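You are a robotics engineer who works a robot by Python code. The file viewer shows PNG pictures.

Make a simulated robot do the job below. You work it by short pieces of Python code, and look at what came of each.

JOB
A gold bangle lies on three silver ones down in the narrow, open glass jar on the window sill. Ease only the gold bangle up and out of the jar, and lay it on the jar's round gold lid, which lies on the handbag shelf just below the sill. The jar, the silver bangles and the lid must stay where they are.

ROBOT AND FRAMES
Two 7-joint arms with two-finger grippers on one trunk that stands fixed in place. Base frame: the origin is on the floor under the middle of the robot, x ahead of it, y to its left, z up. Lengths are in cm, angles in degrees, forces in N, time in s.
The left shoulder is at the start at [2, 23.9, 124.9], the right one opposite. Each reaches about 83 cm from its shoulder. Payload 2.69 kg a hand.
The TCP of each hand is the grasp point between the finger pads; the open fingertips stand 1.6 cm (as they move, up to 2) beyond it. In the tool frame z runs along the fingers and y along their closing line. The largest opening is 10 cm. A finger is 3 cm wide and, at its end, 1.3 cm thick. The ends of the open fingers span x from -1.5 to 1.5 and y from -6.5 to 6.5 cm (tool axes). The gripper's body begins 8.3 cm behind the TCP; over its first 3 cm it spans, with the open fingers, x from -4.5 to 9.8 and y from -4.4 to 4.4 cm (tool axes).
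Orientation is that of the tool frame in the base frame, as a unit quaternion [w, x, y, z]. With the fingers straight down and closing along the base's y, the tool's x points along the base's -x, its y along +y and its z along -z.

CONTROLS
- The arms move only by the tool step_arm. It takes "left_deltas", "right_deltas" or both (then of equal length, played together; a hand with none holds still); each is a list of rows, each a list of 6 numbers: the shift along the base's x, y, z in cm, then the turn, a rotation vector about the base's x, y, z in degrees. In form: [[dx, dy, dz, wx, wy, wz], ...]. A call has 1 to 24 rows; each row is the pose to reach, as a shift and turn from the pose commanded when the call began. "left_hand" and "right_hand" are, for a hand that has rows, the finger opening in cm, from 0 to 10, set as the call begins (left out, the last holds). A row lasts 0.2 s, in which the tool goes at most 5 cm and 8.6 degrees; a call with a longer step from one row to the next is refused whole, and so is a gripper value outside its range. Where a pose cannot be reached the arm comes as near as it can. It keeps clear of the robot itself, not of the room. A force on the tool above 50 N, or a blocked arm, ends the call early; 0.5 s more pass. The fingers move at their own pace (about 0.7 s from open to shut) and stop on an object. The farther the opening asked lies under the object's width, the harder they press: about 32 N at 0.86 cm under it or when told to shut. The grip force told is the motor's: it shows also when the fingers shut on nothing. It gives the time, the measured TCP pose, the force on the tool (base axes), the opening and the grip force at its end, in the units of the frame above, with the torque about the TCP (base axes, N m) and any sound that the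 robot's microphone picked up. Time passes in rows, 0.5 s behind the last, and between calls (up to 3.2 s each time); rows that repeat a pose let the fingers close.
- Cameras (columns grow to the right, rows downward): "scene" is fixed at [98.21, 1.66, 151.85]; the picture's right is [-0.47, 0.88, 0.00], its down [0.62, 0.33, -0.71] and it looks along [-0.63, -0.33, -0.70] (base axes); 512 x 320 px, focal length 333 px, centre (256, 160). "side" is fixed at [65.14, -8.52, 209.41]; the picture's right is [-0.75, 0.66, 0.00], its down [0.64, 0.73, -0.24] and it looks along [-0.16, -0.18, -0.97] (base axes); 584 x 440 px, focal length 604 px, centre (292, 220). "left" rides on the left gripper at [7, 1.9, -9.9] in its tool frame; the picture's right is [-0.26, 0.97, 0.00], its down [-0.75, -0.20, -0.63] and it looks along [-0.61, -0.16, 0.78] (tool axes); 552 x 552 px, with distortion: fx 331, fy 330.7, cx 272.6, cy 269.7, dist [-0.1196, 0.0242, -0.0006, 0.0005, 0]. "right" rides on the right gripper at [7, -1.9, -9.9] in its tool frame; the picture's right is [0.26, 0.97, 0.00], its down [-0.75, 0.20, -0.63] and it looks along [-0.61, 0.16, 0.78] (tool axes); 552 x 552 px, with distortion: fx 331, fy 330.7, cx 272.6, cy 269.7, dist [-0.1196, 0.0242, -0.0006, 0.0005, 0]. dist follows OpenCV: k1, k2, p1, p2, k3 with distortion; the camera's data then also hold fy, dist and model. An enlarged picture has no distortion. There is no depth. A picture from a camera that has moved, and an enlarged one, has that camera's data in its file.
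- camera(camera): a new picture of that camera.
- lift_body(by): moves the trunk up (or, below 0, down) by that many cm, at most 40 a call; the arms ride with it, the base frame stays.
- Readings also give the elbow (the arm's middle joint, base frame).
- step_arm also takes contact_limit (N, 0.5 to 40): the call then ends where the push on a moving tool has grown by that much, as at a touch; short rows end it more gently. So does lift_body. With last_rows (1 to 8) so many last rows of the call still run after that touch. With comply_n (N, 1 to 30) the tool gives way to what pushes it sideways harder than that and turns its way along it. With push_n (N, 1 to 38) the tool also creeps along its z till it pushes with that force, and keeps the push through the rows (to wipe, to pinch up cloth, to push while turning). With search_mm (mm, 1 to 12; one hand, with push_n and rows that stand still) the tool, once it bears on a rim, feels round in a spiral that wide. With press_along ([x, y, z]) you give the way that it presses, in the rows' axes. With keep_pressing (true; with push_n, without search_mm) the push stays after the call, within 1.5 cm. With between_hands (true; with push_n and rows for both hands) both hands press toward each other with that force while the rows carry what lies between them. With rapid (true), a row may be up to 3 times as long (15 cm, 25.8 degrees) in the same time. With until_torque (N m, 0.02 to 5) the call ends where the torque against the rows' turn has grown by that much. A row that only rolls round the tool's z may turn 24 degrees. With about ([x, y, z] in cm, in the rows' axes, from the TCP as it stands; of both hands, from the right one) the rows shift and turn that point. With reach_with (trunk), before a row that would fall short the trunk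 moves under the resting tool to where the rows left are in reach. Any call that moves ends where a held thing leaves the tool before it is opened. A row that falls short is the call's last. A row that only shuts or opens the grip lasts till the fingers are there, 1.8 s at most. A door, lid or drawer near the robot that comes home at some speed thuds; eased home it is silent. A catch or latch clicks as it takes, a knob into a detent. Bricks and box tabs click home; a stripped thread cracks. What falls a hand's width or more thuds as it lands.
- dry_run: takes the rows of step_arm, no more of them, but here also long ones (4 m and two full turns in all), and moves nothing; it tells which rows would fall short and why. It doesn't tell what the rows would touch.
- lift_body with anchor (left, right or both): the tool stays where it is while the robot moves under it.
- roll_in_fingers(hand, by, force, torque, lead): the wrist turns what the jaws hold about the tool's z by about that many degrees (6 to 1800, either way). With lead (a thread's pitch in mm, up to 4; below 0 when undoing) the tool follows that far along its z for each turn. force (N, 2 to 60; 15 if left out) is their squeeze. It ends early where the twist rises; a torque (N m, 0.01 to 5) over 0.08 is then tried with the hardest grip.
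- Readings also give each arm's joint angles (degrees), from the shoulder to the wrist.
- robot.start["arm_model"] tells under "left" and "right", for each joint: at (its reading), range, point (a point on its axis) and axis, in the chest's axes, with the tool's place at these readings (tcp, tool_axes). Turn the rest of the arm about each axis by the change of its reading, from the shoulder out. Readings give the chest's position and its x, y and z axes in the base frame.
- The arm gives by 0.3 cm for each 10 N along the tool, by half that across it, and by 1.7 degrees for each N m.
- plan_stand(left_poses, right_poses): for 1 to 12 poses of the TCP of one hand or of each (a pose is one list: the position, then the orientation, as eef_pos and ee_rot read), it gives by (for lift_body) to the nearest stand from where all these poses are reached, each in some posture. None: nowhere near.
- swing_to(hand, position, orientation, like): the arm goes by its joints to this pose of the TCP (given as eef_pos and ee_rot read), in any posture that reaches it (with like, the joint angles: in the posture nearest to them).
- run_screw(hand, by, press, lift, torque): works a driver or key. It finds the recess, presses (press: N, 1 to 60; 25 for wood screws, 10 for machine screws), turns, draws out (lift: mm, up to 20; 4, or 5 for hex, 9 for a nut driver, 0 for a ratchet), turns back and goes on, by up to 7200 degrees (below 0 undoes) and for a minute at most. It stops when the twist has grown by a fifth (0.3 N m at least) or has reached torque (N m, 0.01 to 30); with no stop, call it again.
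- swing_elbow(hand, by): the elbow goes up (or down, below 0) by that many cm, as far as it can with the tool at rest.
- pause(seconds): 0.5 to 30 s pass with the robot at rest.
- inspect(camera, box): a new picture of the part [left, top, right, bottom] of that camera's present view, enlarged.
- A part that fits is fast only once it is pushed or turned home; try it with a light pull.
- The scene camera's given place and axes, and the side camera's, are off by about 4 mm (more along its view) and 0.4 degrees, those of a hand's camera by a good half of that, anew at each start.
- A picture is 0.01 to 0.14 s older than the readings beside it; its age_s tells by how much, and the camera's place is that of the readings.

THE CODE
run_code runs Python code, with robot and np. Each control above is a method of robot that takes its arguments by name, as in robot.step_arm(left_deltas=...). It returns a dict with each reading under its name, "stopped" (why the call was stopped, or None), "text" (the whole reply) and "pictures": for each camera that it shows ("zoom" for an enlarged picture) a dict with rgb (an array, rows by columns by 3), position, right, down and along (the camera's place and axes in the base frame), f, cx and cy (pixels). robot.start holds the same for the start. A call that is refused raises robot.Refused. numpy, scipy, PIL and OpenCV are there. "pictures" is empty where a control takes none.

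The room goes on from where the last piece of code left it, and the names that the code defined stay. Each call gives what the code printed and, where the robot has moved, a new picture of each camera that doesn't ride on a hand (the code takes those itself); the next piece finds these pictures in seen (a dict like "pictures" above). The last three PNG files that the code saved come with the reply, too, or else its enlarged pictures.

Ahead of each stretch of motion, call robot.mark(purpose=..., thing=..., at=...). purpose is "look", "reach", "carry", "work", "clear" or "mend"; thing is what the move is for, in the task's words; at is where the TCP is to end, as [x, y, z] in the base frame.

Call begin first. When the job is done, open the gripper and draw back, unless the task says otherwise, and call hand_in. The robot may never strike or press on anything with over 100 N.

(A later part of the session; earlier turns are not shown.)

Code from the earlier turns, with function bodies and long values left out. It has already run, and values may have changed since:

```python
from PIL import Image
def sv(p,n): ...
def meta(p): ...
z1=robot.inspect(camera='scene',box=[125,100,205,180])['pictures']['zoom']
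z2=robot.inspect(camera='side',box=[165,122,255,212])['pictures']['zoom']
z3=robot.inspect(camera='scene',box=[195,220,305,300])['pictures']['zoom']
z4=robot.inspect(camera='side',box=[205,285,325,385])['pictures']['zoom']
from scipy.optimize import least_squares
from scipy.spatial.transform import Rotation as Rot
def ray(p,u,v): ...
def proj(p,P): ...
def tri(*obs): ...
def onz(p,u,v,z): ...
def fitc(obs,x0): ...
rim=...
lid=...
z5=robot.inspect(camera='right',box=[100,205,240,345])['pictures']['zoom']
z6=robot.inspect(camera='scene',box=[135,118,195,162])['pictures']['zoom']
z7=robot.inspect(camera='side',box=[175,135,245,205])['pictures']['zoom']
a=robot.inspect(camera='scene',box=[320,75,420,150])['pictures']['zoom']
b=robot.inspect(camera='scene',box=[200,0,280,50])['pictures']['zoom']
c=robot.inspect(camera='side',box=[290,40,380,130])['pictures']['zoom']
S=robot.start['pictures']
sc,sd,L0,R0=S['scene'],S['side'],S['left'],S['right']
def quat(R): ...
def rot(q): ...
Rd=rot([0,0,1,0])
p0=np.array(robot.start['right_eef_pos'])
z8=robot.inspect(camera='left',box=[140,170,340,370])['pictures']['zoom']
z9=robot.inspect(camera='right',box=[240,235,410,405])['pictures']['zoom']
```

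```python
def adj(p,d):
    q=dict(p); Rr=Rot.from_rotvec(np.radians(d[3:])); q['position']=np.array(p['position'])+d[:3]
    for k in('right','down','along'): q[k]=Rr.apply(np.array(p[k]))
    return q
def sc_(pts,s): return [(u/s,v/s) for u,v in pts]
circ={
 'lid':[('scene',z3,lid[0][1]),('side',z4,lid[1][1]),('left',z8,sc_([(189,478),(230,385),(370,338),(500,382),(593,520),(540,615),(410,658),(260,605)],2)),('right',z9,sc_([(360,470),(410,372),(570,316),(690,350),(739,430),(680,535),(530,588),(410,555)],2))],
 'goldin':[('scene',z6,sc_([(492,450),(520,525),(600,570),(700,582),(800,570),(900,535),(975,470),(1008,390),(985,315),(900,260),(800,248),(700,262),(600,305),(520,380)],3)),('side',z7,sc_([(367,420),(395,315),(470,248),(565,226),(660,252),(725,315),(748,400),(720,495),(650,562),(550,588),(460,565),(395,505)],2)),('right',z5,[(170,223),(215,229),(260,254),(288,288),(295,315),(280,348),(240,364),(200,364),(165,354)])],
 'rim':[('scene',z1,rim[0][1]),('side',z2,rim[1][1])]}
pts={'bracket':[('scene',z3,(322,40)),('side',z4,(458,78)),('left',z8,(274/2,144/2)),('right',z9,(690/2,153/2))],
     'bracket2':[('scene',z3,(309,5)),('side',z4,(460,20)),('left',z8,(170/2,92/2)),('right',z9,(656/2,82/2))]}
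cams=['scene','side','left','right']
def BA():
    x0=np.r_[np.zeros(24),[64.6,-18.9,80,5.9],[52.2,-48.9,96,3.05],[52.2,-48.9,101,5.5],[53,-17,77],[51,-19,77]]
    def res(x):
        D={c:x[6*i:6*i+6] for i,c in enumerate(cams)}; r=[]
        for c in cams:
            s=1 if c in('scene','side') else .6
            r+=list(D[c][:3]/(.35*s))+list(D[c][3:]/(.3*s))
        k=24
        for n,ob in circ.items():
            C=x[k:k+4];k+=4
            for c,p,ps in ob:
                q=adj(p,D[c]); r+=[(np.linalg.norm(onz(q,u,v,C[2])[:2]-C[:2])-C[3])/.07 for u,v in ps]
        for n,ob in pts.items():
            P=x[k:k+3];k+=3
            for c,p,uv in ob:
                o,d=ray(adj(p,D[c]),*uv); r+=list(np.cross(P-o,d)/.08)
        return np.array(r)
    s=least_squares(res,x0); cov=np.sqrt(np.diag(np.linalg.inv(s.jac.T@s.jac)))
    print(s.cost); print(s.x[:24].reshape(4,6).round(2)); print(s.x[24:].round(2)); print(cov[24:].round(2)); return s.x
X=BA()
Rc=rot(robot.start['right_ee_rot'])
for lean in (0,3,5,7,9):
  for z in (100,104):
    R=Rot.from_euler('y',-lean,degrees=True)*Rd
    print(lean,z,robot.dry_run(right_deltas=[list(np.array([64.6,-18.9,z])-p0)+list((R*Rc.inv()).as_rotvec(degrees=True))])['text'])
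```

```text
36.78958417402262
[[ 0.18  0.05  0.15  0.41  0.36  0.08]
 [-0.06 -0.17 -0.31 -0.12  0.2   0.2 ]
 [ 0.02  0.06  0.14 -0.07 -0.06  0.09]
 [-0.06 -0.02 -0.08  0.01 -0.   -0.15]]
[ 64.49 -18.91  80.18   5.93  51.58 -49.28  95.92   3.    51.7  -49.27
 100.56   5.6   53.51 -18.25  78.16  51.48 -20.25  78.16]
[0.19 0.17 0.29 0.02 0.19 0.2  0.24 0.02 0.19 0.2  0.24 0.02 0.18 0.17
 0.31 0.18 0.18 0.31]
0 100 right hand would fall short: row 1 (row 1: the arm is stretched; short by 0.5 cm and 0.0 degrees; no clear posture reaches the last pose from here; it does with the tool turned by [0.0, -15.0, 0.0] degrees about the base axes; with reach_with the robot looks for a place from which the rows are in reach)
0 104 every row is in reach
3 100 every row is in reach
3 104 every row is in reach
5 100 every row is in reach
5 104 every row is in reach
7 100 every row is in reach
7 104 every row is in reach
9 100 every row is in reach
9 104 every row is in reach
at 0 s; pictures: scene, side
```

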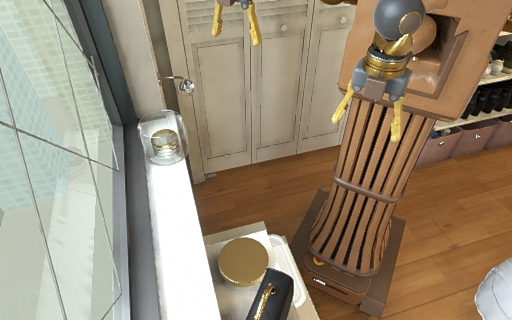

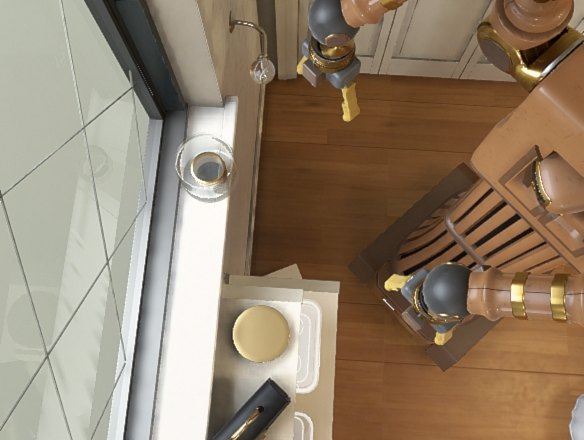

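```python
cmdP=p0.copy(); cmdR=Rc
def ease(n): 
    t=np.arange(1,n+1)/n; return t*t*(3-2*t)
def show(r):
    print({k:r[k] for k in r if k.startswith('right_') or k in('stopped','t','chest position')})
    for l in r['text'].split('\n'):
        if not(l.startswith('left_') or l.startswith('right_') or l.startswith('chest') or l.startswith('t:')): print('  >',l)
def go(P,R=None,n=10,**kw):
    global cmdP,cmdR
    R=cmdR if R is None else R
    d=np.array(P)-cmdP; w=(R*cmdR.inv()).as_rotvec(degrees=True)
    rows=[[float(a) for a in np.r_[d*s,w*s]] for s in ease(n)]
    r=robot.step_arm(right_deltas=rows,**kw); show(r)
    if r['stopped']: cmdP=np.array(r['right_eef_pos']); cmdR=rot(r['right_ee_rot'])
    else: cmdP=np.array(P,float); cmdR=R
    return r
Rg=Rot.from_euler('y',-4,degrees=True)*Rd
robot.mark(purpose='reach',thing='gold bangle',at=[51.5,-49.3,96.9])
r=go([51.4,-49.28,105.0],Rg,n=12,right_hand=1.2)
h1=robot.camera(camera='right')['pictures']['right']; sv(h1,'h1.png')
k1=robot.inspect(camera='right',box=[130,60,430,360])['pictures']['zoom']; Image.fromarray(k1['rgb']).resize((1104,1104),Image.LANCZOS).save('k1.png'); print(meta(k1))
s1=robot.inspect(camera='scene',box=[110,70,200,170])['pictures']['zoom']; Image.fromarray(s1['rgb']).resize((1536,960),Image.LANCZOS).save('s1.png')
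r1=r
```

```text
{'stopped': None, 't': 3.0, 'right_eef_pos': [51.34, -49.21, 104.83], 'right_ee_rot': [0.035, -0.001, 0.999, 0.001], 'right_force': [-0.1, 0.1, 0.3], 'right_ft_torque': [-0.03, -0.01, -0.01], 'right_grip_width': 1.18, 'right_finger_force': 0.0, 'right_joint angles': [131.1, 20.1, -21.8, 76.8, 8.9, -47.4, -34.7], 'right_elbow': [26.22, -36.07, 142.57], 'chest position': [2.17, 0.0, 124.93]}
  > right joints allow a turn about the tool's z of: [230.0, -170.0]
  > trunk travel left (down, up): [-47.6, 21.4]
{'position': array([ 43.63, -51.15, 114.27]), 'right': array([-0.259 ,  0.9658, -0.0158]), 'down': array([0.7052, 0.2002, 0.6801]), 'along': array([ 0.66  ,  0.165 , -0.7329]), 'f': 565.5, 'cx': 261.9, 'cy': 389.0, 'age_s': 0.035}
at 3 s; pictures: scene, side, h1.png, k1.png, s1.png
```

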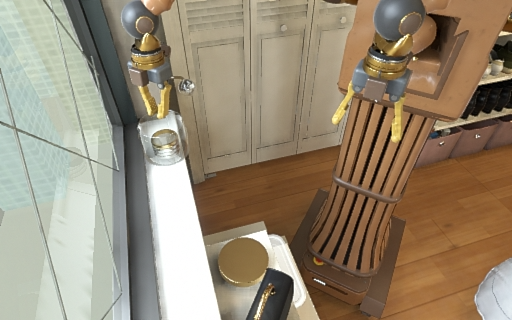

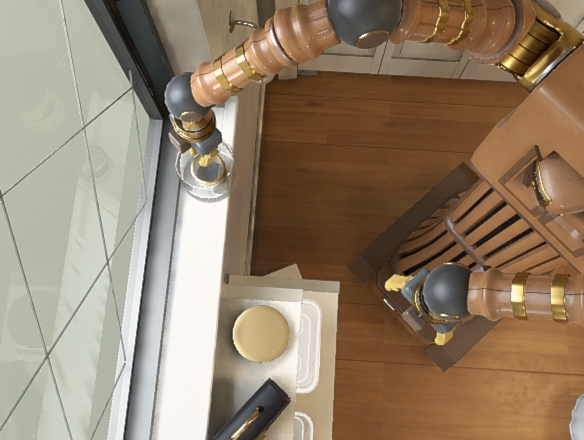

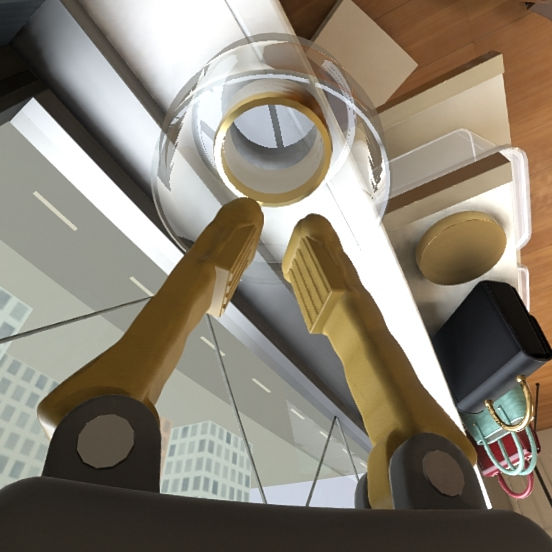

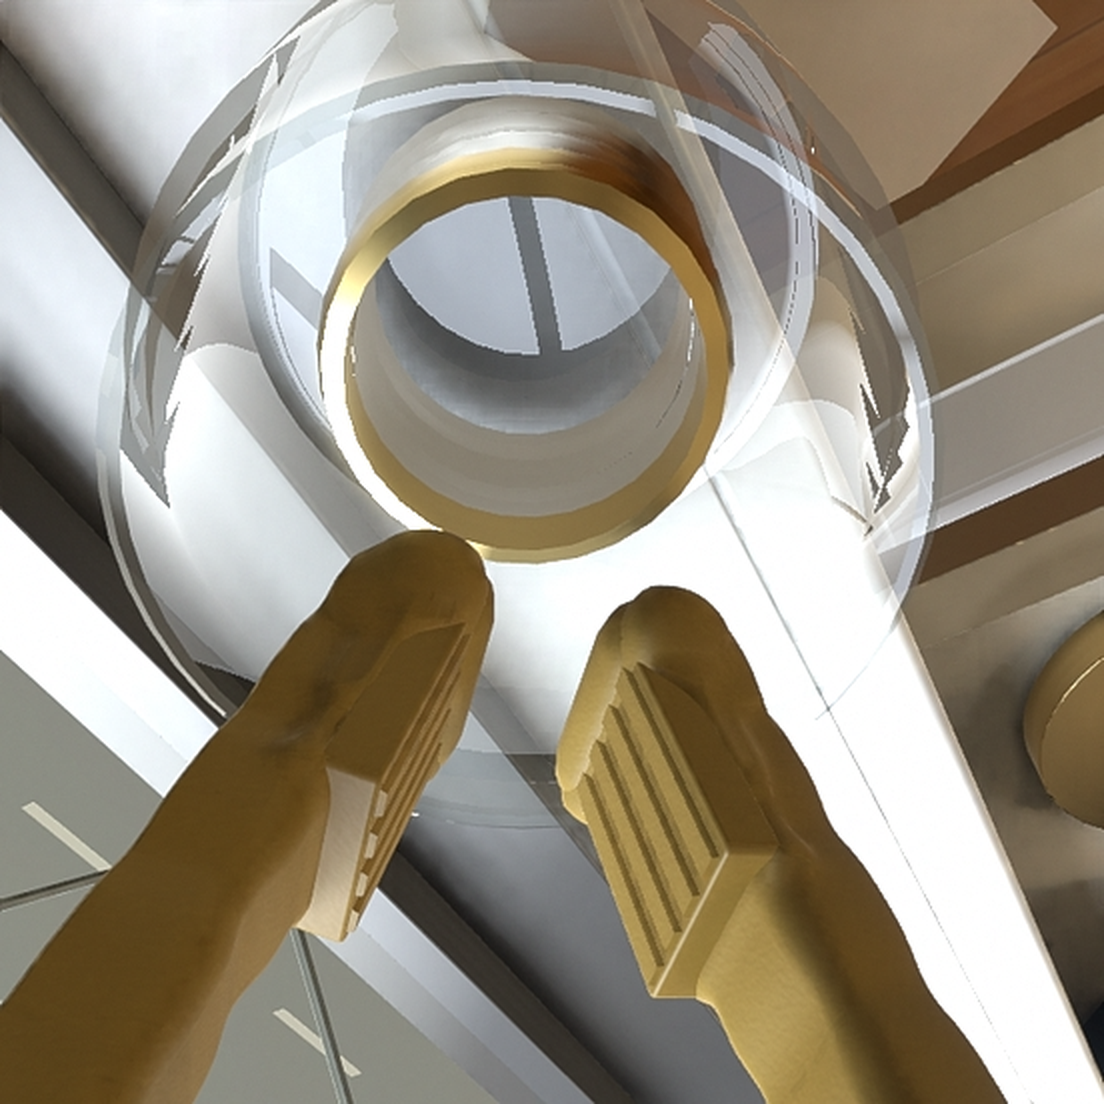

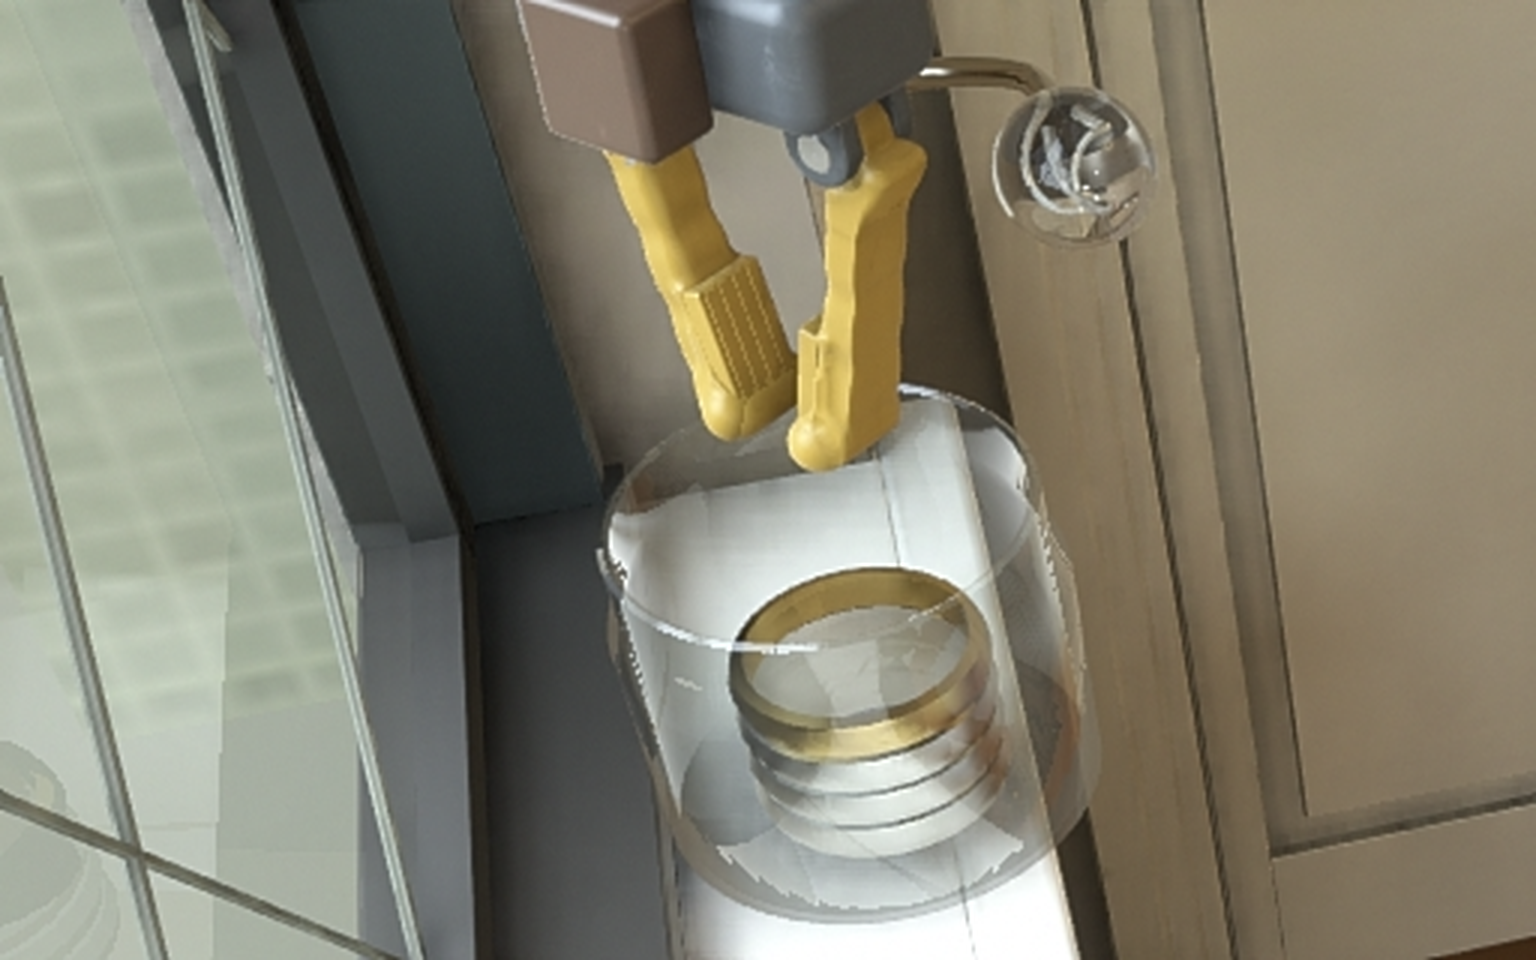

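```python
def big(p,n,s): 
    im=Image.fromarray(p['rgb']); im.resize((im.width*s,im.height*s),Image.LANCZOS).save(n)
s2=robot.inspect(camera='scene',box=[135,98,180,130])['pictures']['zoom']; big(s2,'s2.png',3); print(meta(s2))
d2=robot.inspect(camera='side',box=[182,140,234,190])['pictures']['zoom']; big(d2,'d2.png',2); print(meta(d2))
k2=robot.inspect(camera='right',box=[180,80,370,270])['pictures']['zoom']; big(k2,'k2.png',2); print(meta(k2))
```

```text
{'position': array([ 98.21,   1.66, 151.85]), 'right': array([-0.4677,  0.8839,  0.    ]), 'down': array([ 0.6215,  0.3289, -0.7111]), 'along': array([-0.6285, -0.3326, -0.7031]), 'f': 3327.4, 'cx': 1241.0, 'cy': 620.0, 'age_s': 0.024}
{'position': array([ 65.14,  -8.52, 209.41]), 'right': array([-0.7516,  0.6597,  0.    ]), 'down': array([ 0.64  ,  0.7292, -0.2423]), 'along': array([-0.1598, -0.1821, -0.9702]), 'f': 5319.1, 'cx': 1031.2, 'cy': 704.0, 'age_s': 0.018}
{'position': array([ 43.63, -51.15, 114.27]), 'right': array([-0.259 ,  0.9658, -0.0158]), 'down': array([0.7052, 0.2002, 0.6801]), 'along': array([ 0.66  ,  0.165 , -0.7329]), 'f': 914.4, 'cx': 269.0, 'cy': 551.1, 'age_s': 0.035}
at 3 s; pictures: s2.png, d2.png, k2.png
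```

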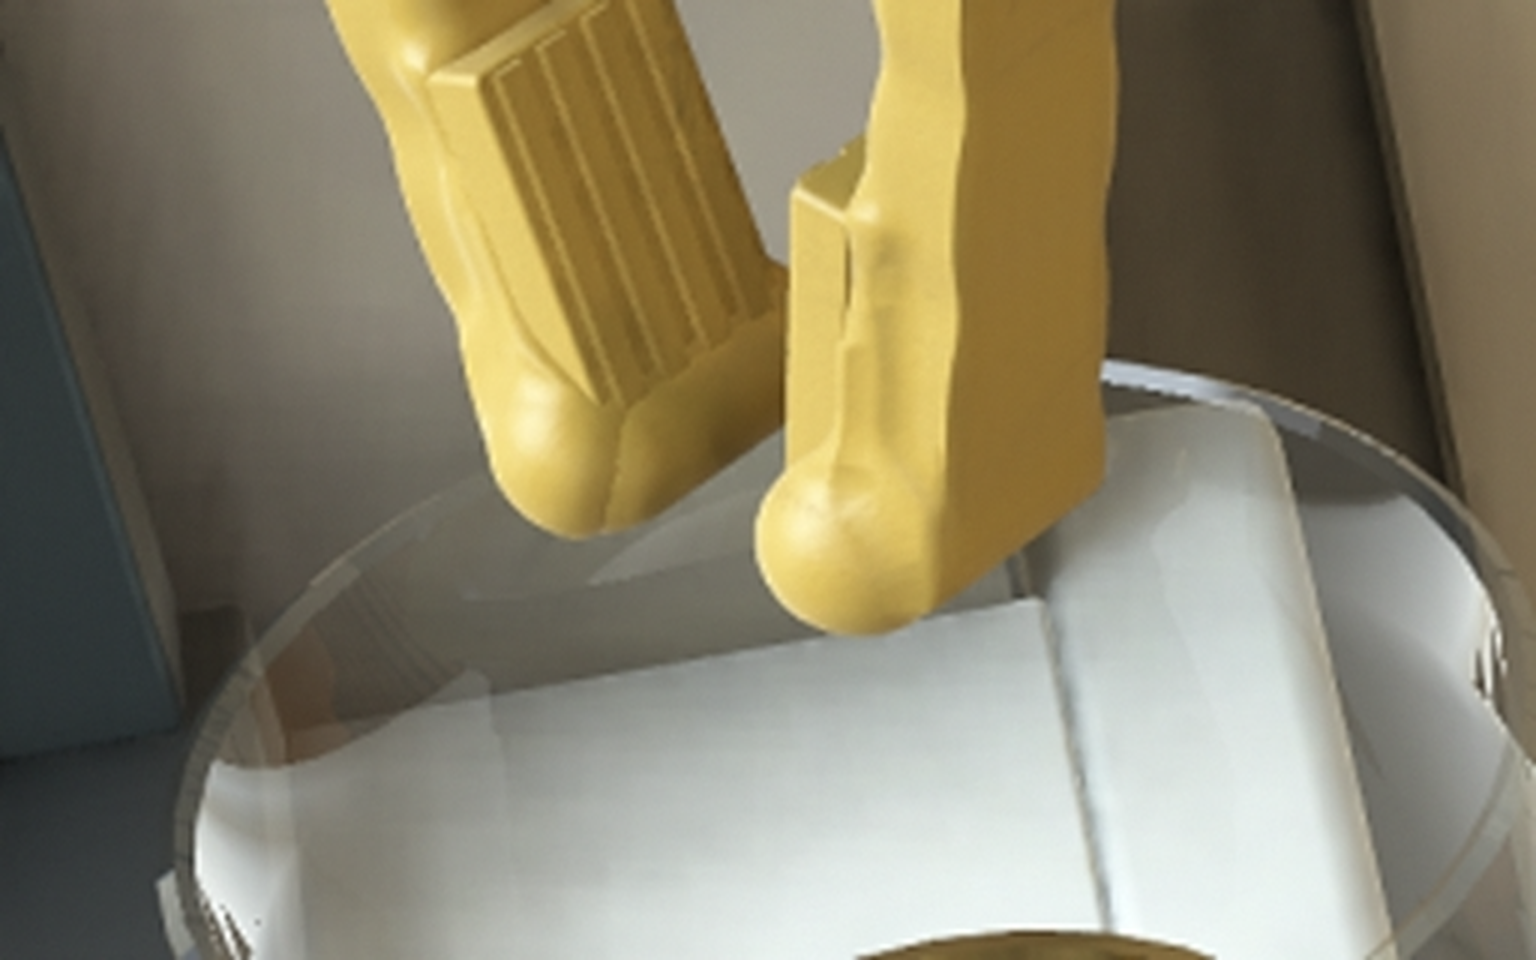

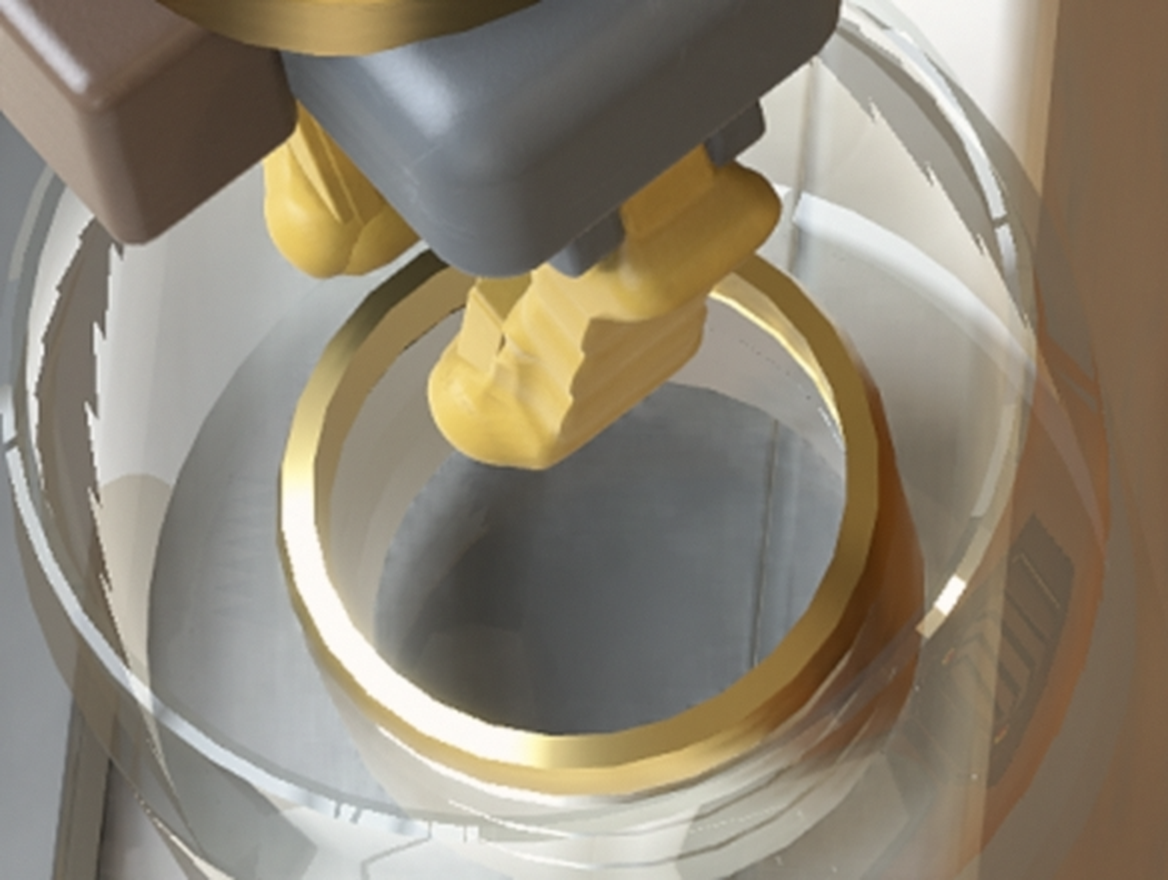

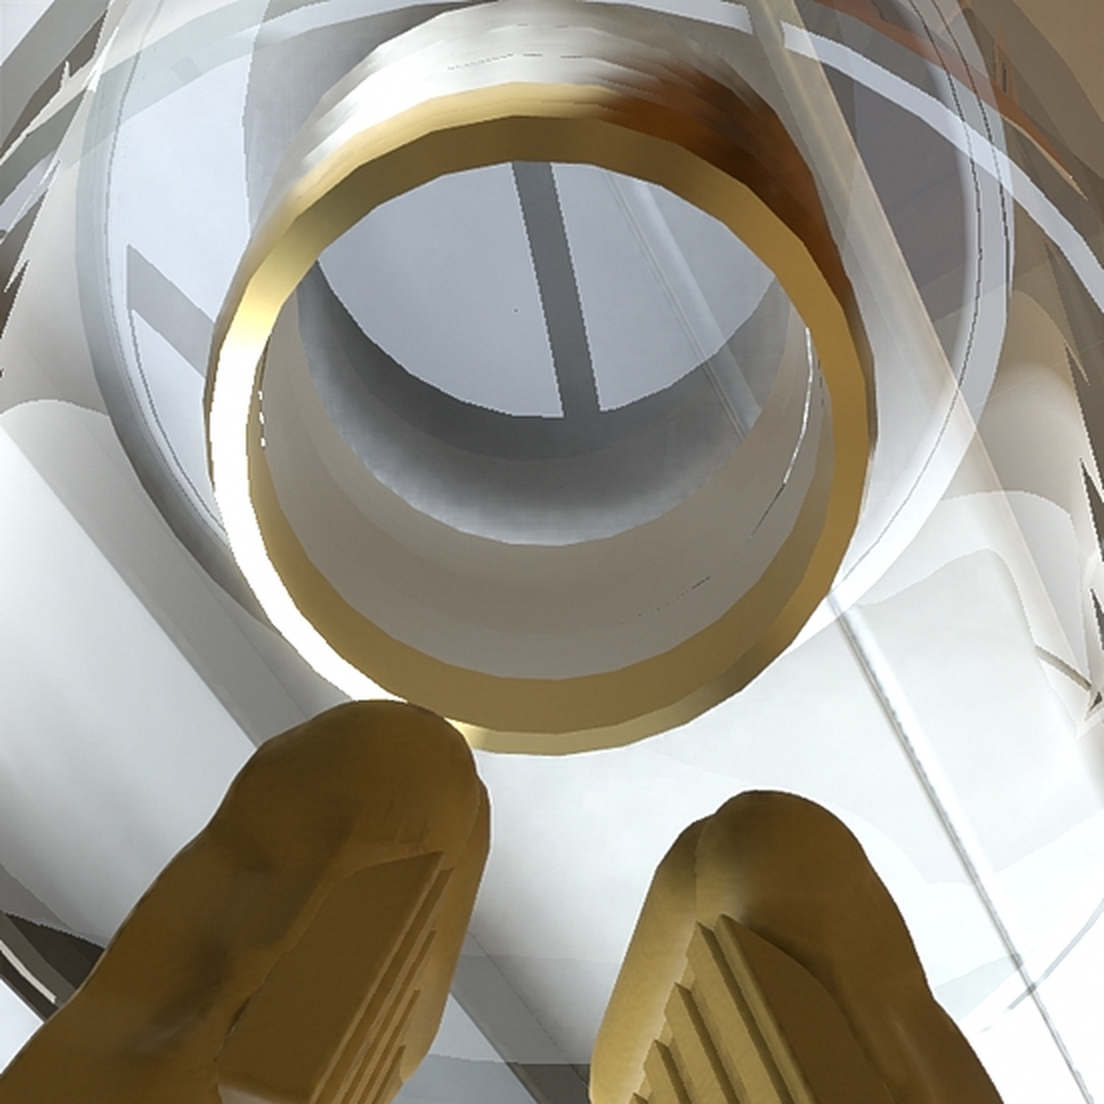

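```python
def adj(p,d):
    q=dict(p); B=np.array([p['right'],p['down'],p['along']]).T
    Rr=Rot.from_rotvec(np.radians(B@d[3:])); q['position']=np.array(p['position'])+B@d[:3]
    for k in('right','down','along'): q[k]=Rr.apply(np.array(p[k]))
    return q
circ['goldin']=circ['goldin'][:3]+[('right',k2,sc_([(247,450),(262,350),(315,262),(380,204),(460,169),(560,161),(660,175),(745,222),(805,320),(834,420),(820,540),(760,645),(670,707),(560,733),(460,722),(370,680),(295,605),(256,520)],2)),('side',d2,sc_([(315,510),(335,400),(400,307),(800,350),(843,440),(840,550),(780,660),(690,722),(570,737),(450,700),(360,620)],2))]
circ['goldbot']=[('right',k2,sc_([(275,490),(320,580),(400,648),(480,675),(560,679),(660,655),(745,590),(800,510)],2)),('scene',z6,sc_([(520,470),(580,405),(700,348),(800,331),(900,340),(975,370)],3)),('side',z7,sc_([(385,380),(450,297),(560,255),(660,275),(730,340)],2))]
circ['rim']=circ['rim'][:2]+[('right',k1,sc_([(97,450),(140,610),(110,345),(940,430),(915,585),(520,80),(750,140),(870,270),(300,135)],2))]
circ['lid']=circ['lid'][:4]
tool={'sph':[('scene',s2,r1,(-1,-1),(583/3,447/3)),('scene',s2,r1,(-1,1),(848/3,542/3)),('side',d2,r1,(-1,-1),(333/2,208/2)),('side',d2,r1,(-1,1),(498/2,393/2)),('right',k2,r1,(1,-1),(380/2,800/2)),('right',k2,r1,(1,1),(783/2,882/2))],
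      'pad':[('scene',s2,r1,(-1,-1),(478/3,80/3)),('scene',s2,r1,(-1,1),(795/3,187/3)),('right',k1,r1,(1,-1),(372/2,782/2)),('right',k1,r1,(-1,-1),(342/2,940/2)),('right',k1,r1,(1,1),(727/2,853/2)),('right',k1,r1,(-1,1),(650/2,996/2))]}
init={'lid':[64.6,-18.9,80,5.9],'goldin':[51.6,-49.3,96,3.],'goldbot':[51.6,-49.3,94.8,3.],'rim':[51.6,-49.3,100.6,5.5],'bracket':[53,-17,77],'bracket2':[51,-19,77],'sph':[.8,1.3,1.2],'pad':[1,1.4,-2]}
def BA():
    names=list(circ)+list(pts)+list(tool); x0=np.r_[np.zeros(24),np.concatenate([init[n] for n in names])]
    def unpack(x):
        D={c:x[6*i:6*i+6] for i,c in enumerate(cams)};k=24;V={}
        for n in names: V[n]=x[k:k+len(init[n])];k+=len(init[n])
        return D,V
    def res(x):
        D,V=unpack(x); r=[]
        for c in cams:
            s=1 if c in('scene','side') else .6
            r+=list(D[c][:3]/(np.array([.3,.3,.5])*s))+list(D[c][3:]/(.3*s))
        for n,ob in circ.items():
            C=V[n]
            for c,p,ps in ob:
                q=adj(p,D[c]); r+=[(np.linalg.norm(onz(q,u,v,C[2])[:2]-C[:2])-C[3])/(.12 if n=='rim' else .05) for u,v in ps]
        for n,ob in pts.items():
            for c,p,uv in ob:
                o,d=ray(adj(p,D[c]),*uv); r+=list(np.cross(V[n]-o,d)/.08)
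        for n,ob in tool.items():
            for c,p,rr,sg,uv in ob:
                P=np.array(rr['right_eef_pos'])+rot(rr['right_ee_rot']).apply(V[n]*[sg[0],sg[1],1])
                o,d=ray(adj(p,D[c]),*uv); r+=list(np.cross(P-o,d)/.05)
        r+=list((V['goldin']-V['goldbot'])[[0,1,3]]/.01)
        return np.array(r)
    s=least_squares(res,x0); cov=np.sqrt(np.diag(np.linalg.inv(s.jac.T@s.jac)))
    D,V=unpack(s.x); _,E=unpack(cov); print(s.cost,len(s.fun))
    for c in D: print(c,D[c].round(2))
    for n in V: print(n,V[n].round(2),E[n].round(2))
    return D,V
D,V=BA()
sdA=adj(sd,D['side']); scA=adj(sc,D['scene'])
for uv in [(226,220),(217,335),(210,430)]: print('sill edge',onz(sdA,*uv,90.5).round(1))
print('bag corner',tri((scA,270,268),(sdA,271,378),(adj(z8,D['left']),720/2,878/2),(adj(z9,D['right']),815/2,915/2)))
```

```text
81.2036158075458 230
scene [ 0.11 -0.17 -0.05  0.1   0.21 -0.09]
side [-0.1  -0.05  0.28  0.32  0.06  0.05]
left [-0.02  0.11 -0.19 -0.11 -0.09 -0.11]
right [ 0.05 -0.21  0.05 -0.1  -0.23  0.21]
lid [ 64.41 -19.1   80.31   5.92] [0.09 0.09 0.23 0.02]
goldin [ 51.37 -49.34  96.08   3.  ] [0.03 0.03 0.18 0.01]
rim [ 51.5  -49.34 100.74   5.57] [0.05 0.05 0.18 0.03]
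goldbot [ 51.39 -49.35  94.86   3.01] [0.03 0.03 0.19 0.01]
bracket [ 53.46 -18.4   78.28] [0.09 0.1  0.25]
bracket2 [ 51.42 -20.4   78.29] [0.09 0.1  0.24]
sph [1.   1.38 0.95] [0.03 0.02 0.18]
pad [ 1.04  1.57 -2.39] [0.03 0.02 0.17]
sill edge [ 55.1 -40.2  90.5]
sill edge [ 71.1 -23.7  90.5]
sill edge [ 83.1 -11.2  90.5]
bag corner (array([ 69.02490353, -10.49478576,  92.18769507]), [0.35, 0.62, 0.41, 0.37])
at 3 s; pictures: none, as the robot has not moved
```

```python
off=cmdP-np.array(r1['right_eef_pos'])
robot.mark(purpose='reach',thing='gold bangle',at=[51.3,-49.34,96.65])
r2=go(np.array([51.3,-49.34,96.65])+off,n=16,contact_limit=4)
k3=robot.inspect(camera='right',box=[160,130,390,360])['pictures']['zoom']; big(k3,'k3.png',2)
s3=robot.inspect(camera='scene',box=[135,118,195,162])['pictures']['zoom']; big(s3,'s3.png',3)
```

```text
{'stopped': None, 't': 8.0, 'right_eef_pos': [51.1, -49.15, 96.85], 'right_ee_rot': [0.036, -0.001, 0.999, 0.001], 'right_force': [0.2, 0.5, 0.3], 'right_ft_torque': [-0.01, 0.02, 0.0], 'right_grip_width': 1.18, 'right_finger_force': 0.0, 'right_joint angles': [121.5, 23.1, -17.7, 75.6, 9.8, -39.0, -35.9], 'right_elbow': [28.36, -37.44, 138.14], 'chest position': [2.16, 0.0, 124.93]}
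  > right joints allow a turn about the tool's z of: [230.0, -170.0]
  > trunk travel left (down, up): [-47.6, 21.4]
at 8 s; pictures: scene, side, k3.png, s3.png
```

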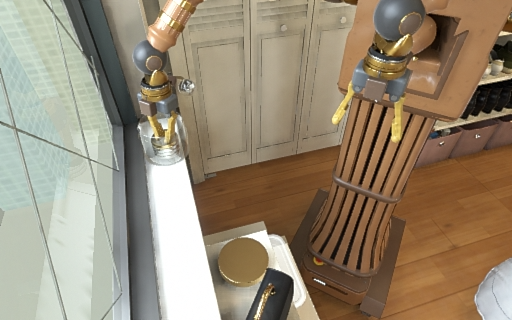

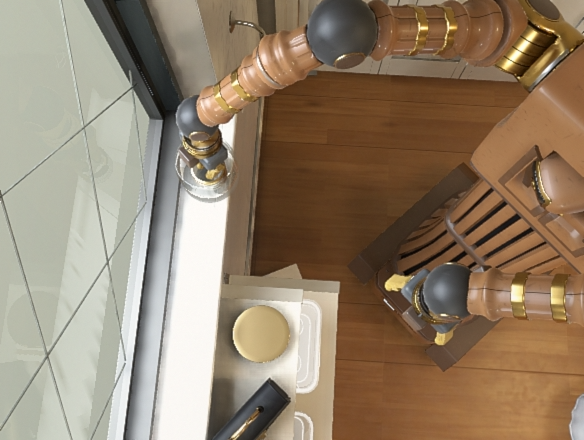

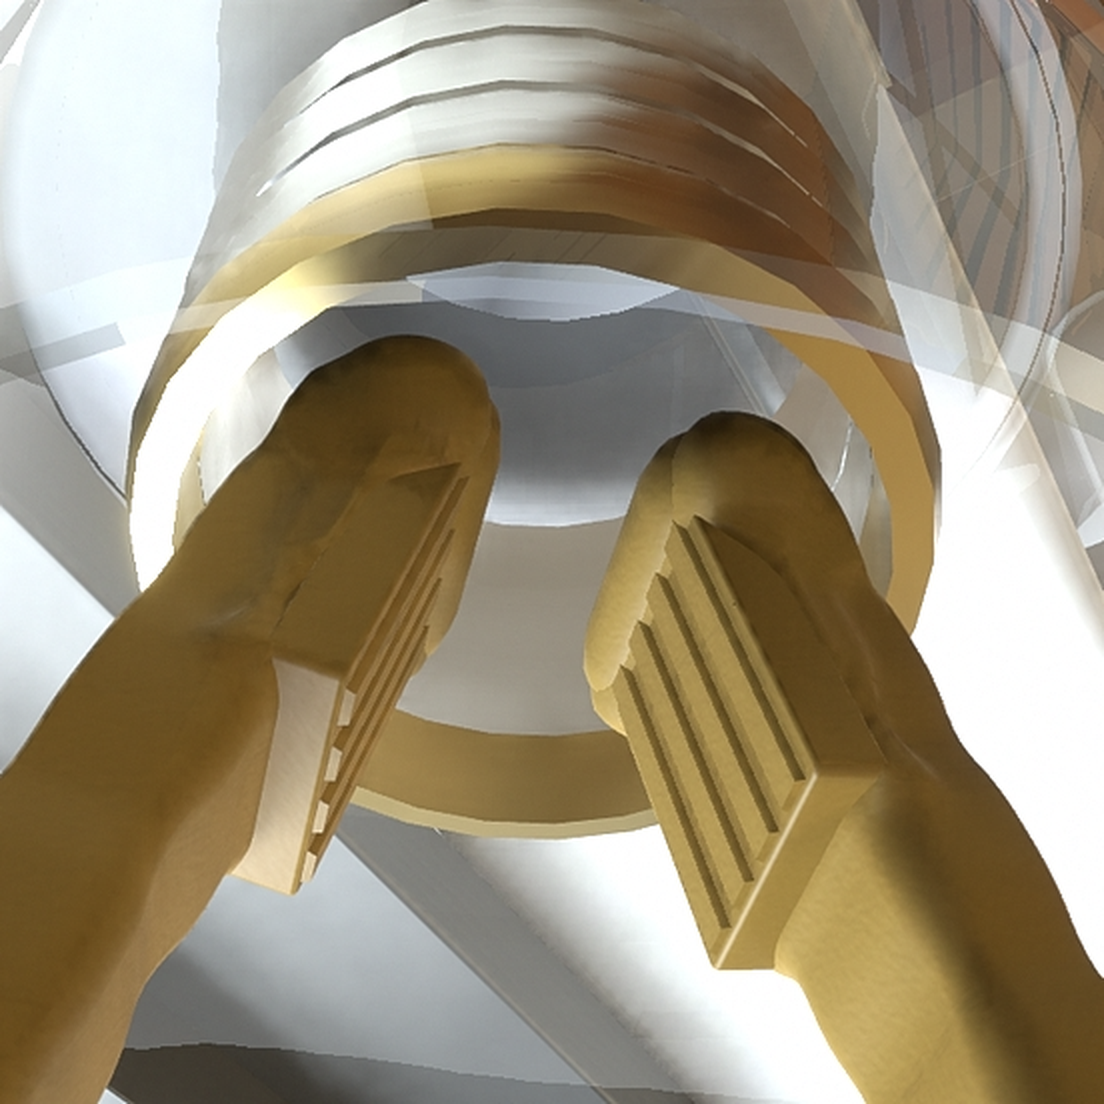

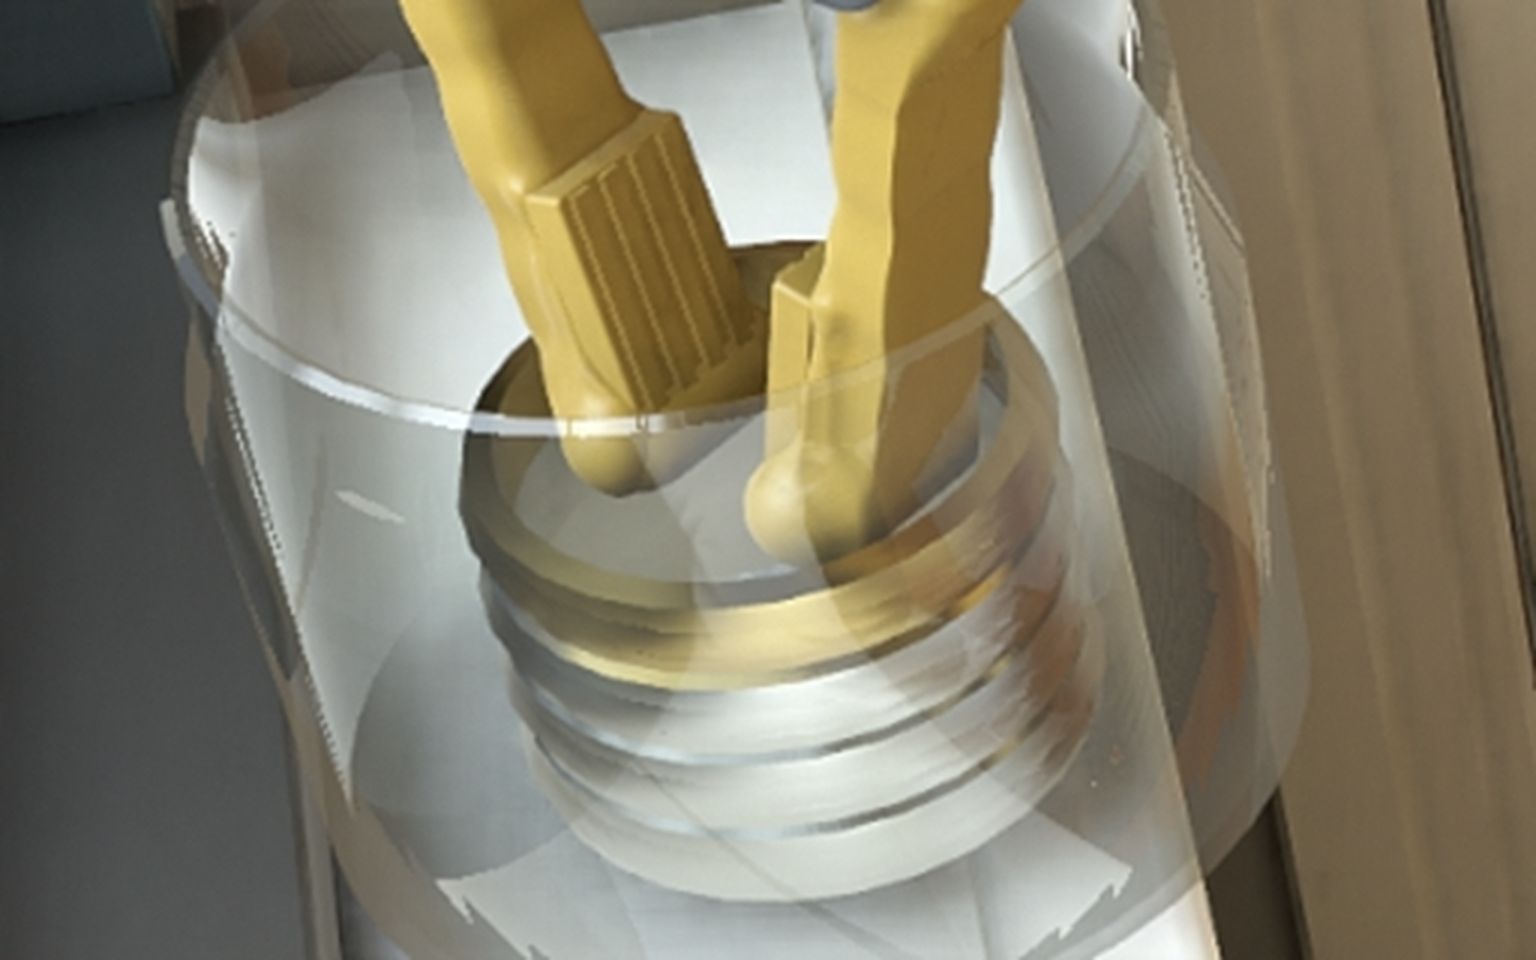

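```python
circ['goldin'].append(('right',k3,sc_([(174,540),(180,475),(212,408),(270,348),(330,307),(510,262),(590,265),(810,368),(860,430),(890,510),(892,580),(650,810),(540,824),(440,816),(360,790)],2)))
circ['goldbot'].append(('right',k3,sc_([(400,710),(470,731),(540,736),(610,730)],2)))
tool['sph']+= [('scene',s3,r2,(-1,1),(812/3,505/3)),('scene',s3,r2,(-1,-1),(623/3,430/3))]
tool['pad']+= [('scene',s3,r2,(-1,-1),(557/3,203/3)),('scene',s3,r2,(-1,1),(775/3,282/3))]
D,V=BA()
```

```text
93.54410443580844 261
scene [ 0.   -0.07  0.    0.22  0.33 -0.28]
side [-0.19  0.01  0.18  0.35  0.15 -0.04]
left [ 0.01  0.07 -0.3  -0.09 -0.07 -0.12]
right [ 0.03 -0.23 -0.06 -0.09 -0.09  0.33]
lid [ 64.3  -19.    80.4    5.92] [0.08 0.07 0.19 0.02]
goldin [ 51.31 -49.31  96.05   3.01] [0.03 0.02 0.17 0.01]
rim [ 51.44 -49.32 100.7    5.58] [0.05 0.04 0.17 0.03]
goldbot [ 51.32 -49.32  94.82   3.01] [0.03 0.02 0.17 0.01]
bracket [ 53.34 -18.32  78.39] [0.08 0.08 0.21]
bracket2 [ 51.3  -20.31  78.39] [0.08 0.08 0.21]
sph [0.97 1.39 1.01] [0.03 0.02 0.17]
pad [ 1.08  1.58 -2.35] [0.03 0.02 0.17]
at 8 s; pictures: none, as the robot has not moved
```

```python
r=go(cmdP+np.array([51.24,-49.31,96.65])-np.array(r2['right_eef_pos']),n=2)
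r3=go(cmdP,n=4,right_hand=3.3)
k4=robot.inspect(camera='right',box=[160,130,390,360])['pictures']['zoom']; big(k4,'k4.png',2)
s4=robot.inspect(camera='scene',box=[135,118,195,162])['pictures']['zoom']; big(s4,'s4.png',3)
```

```text
{'stopped': None, 't': 8.7, 'right_eef_pos': [51.26, -49.4, 96.64], 'right_ee_rot': [0.036, -0.001, 0.999, 0.001], 'right_force': [0.5, -0.2, -0.5], 'right_ft_torque': [0.01, 0.02, 0.0], 'right_grip_width': 1.18, 'right_finger_force': 0.0, 'right_joint angles': [120.9, 23.4, -17.5, 74.9, 9.8, -39.3, -35.9], 'right_elbow': [28.52, -37.39, 137.38], 'chest position': [2.17, -0.01, 124.93]}
  > right joints allow a turn about the tool's z of: [230.0, -170.0]
  > trunk travel left (down, up): [-47.6, 21.4]
{'stopped': None, 't': 14.5, 'right_eef_pos': [51.28, -49.41, 96.62], 'right_ee_rot': [0.035, -0.001, 0.999, 0.002], 'right_force': [-0.5, 0.2, 0.4], 'right_mean force': [0.01, -0.05, 0.27], 'right_ft_torque': [-0.01, 0.0, -0.04], 'right_grip_width': 2.44, 'right_finger_force': 0.1, 'right_joint angles': [120.7, 23.4, -17.5, 74.6, 9.8, -39.5, -35.9], 'right_elbow': [28.56, -37.46, 137.75], 'chest position': [2.16, 0.0, 124.93]}
  > right joints allow a turn about the tool's z of: [230.0, -170.0]
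  > trunk travel left (down, up): [-47.6, 21.4]
at 16 s; pictures: scene, side, k4.png, s4.png
```

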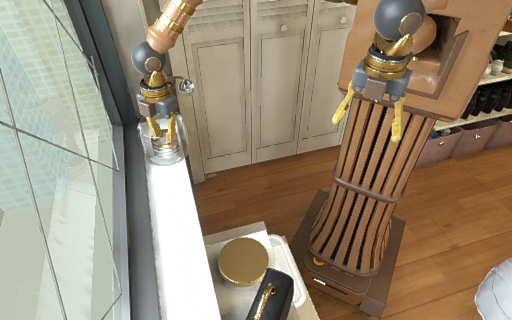

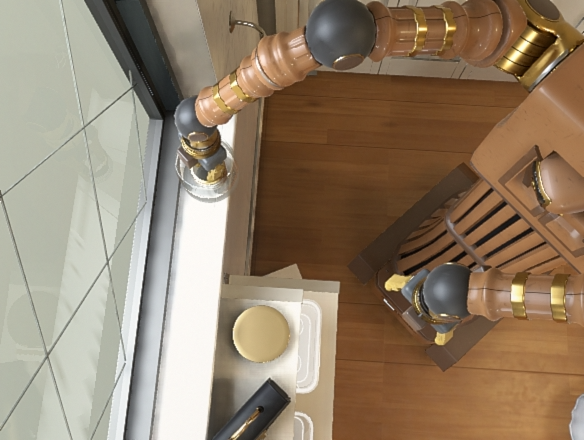

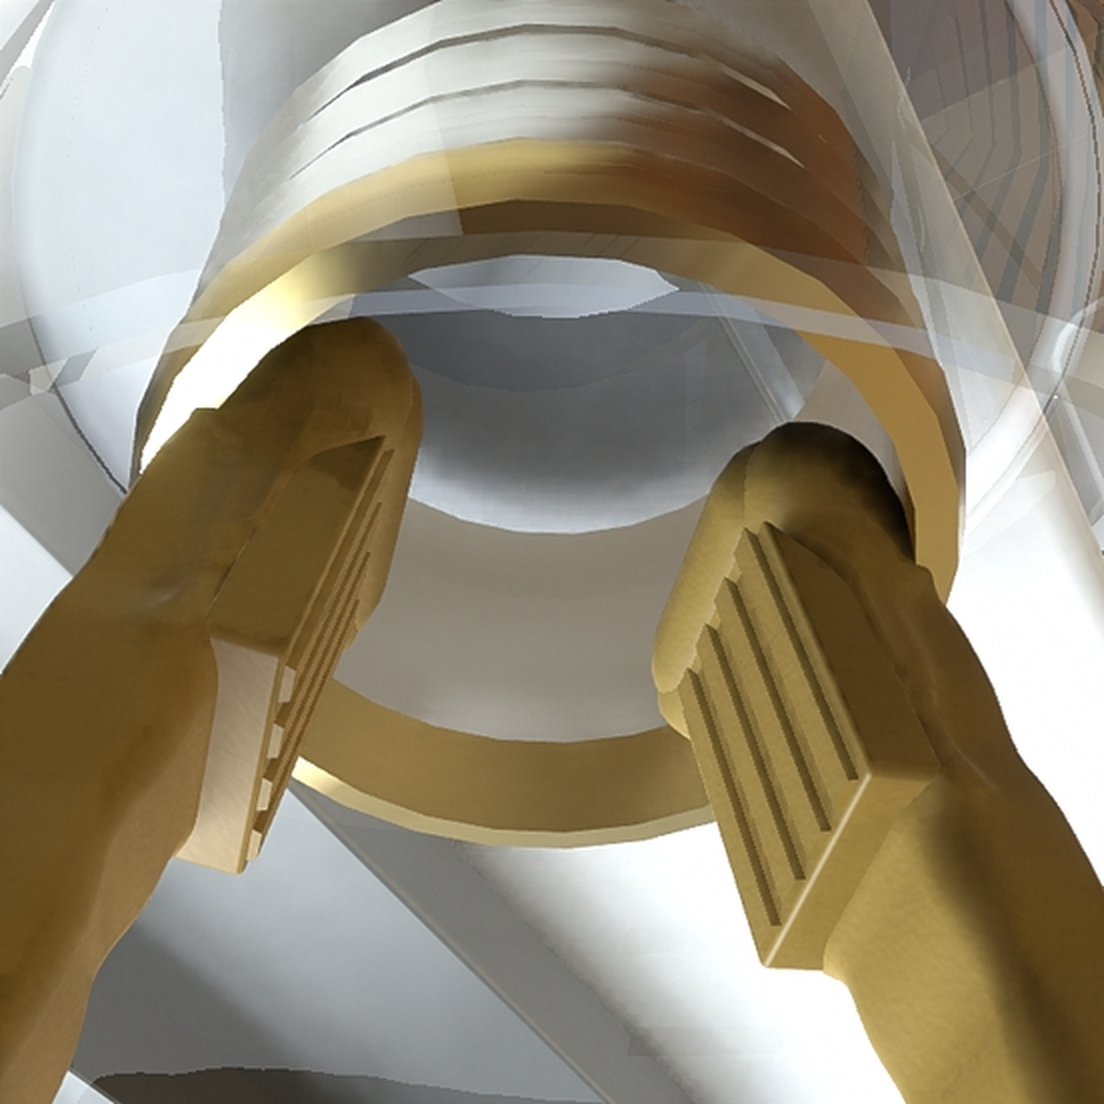

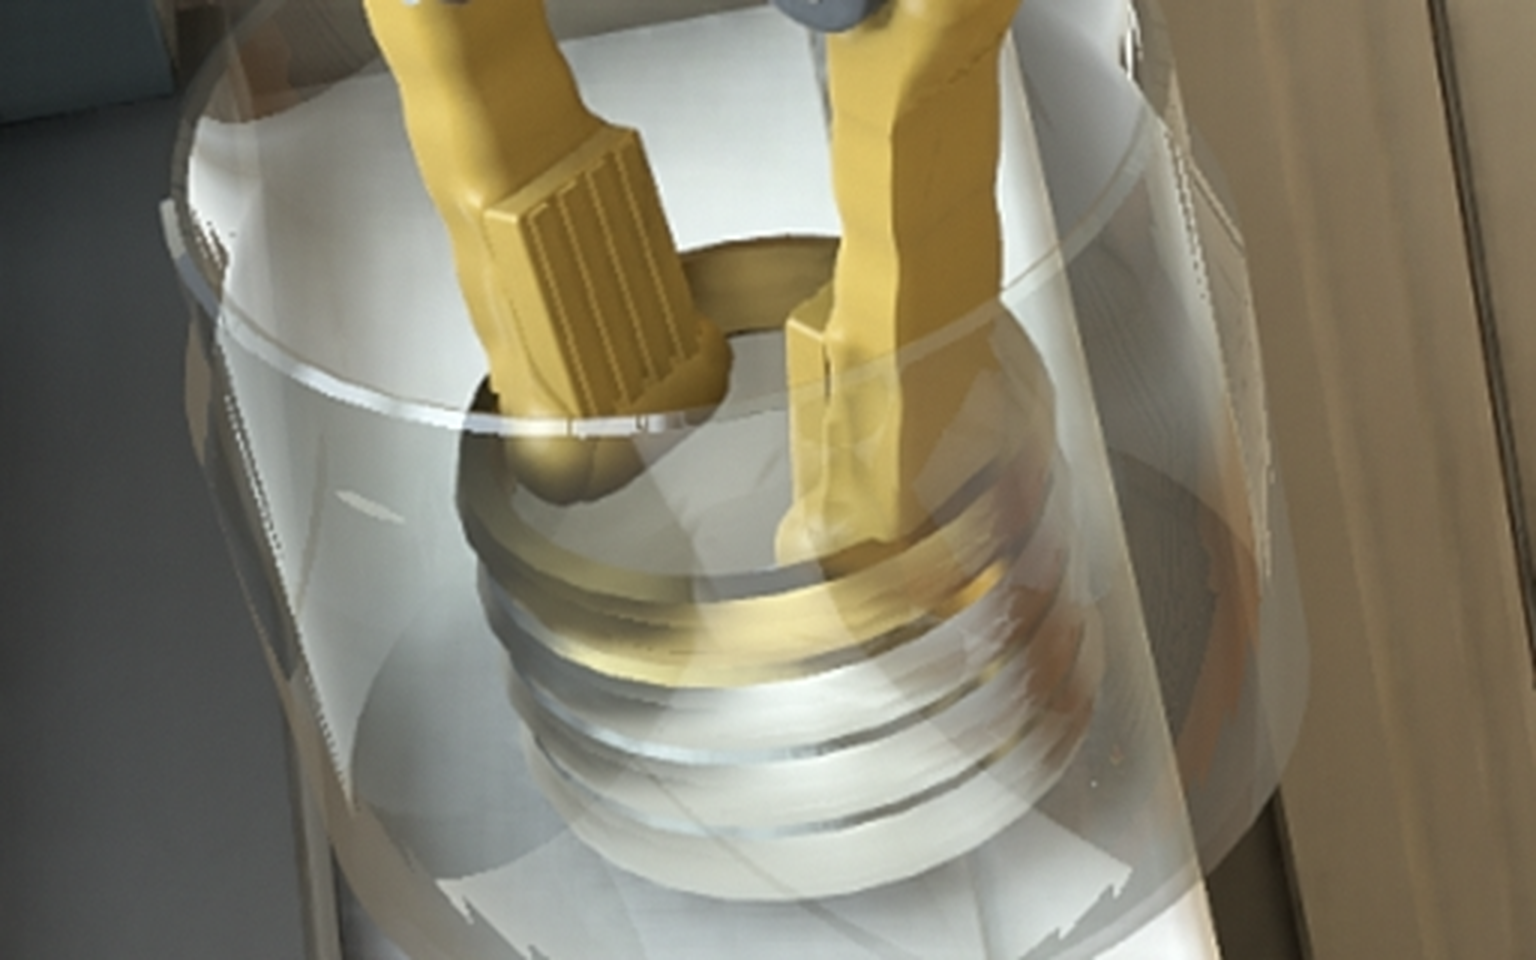

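```python
robot.mark(purpose='carry',thing='gold bangle',at=[64.2,-19.0,82.3])
r4=go(cmdP+np.array([0,0,9.0]),n=12)
k5=robot.inspect(camera='right',box=[130,60,430,360])['pictures']['zoom']; big(k5,'k5.png',2)
s5=robot.inspect(camera='scene',box=[115,95,205,170])['pictures']['zoom']; big(s5,'s5.png',3)
print(robot.dry_run(right_deltas=[list(np.array([64.2,-19.0,z])-np.array(r4['right_eef_pos']))+[0,0,0] for z in (105,102,100,98,96,94)])['text'])
```

```text
{'stopped': None, 't': 19.7, 'right_eef_pos': [51.3, -49.44, 105.66], 'right_ee_rot': [0.035, -0.001, 0.999, 0.002], 'right_force': [-0.8, -0.4, -1.0], 'right_ft_torque': [0.02, -0.03, 0.0], 'right_grip_width': 2.44, 'right_finger_force': 0.1, 'right_joint angles': [131.6, 19.9, -22.6, 76.4, 9.4, -48.5, -35.3], 'right_elbow': [26.07, -36.22, 142.48], 'chest position': [2.17, -0.01, 124.91]}
  > right joints allow a turn about the tool's z of: [230.0, -170.0]
  > trunk travel left (down, up): [-47.6, 21.4]
every row is in reach
at 22 s; pictures: scene, side, k5.png, s5.png
```

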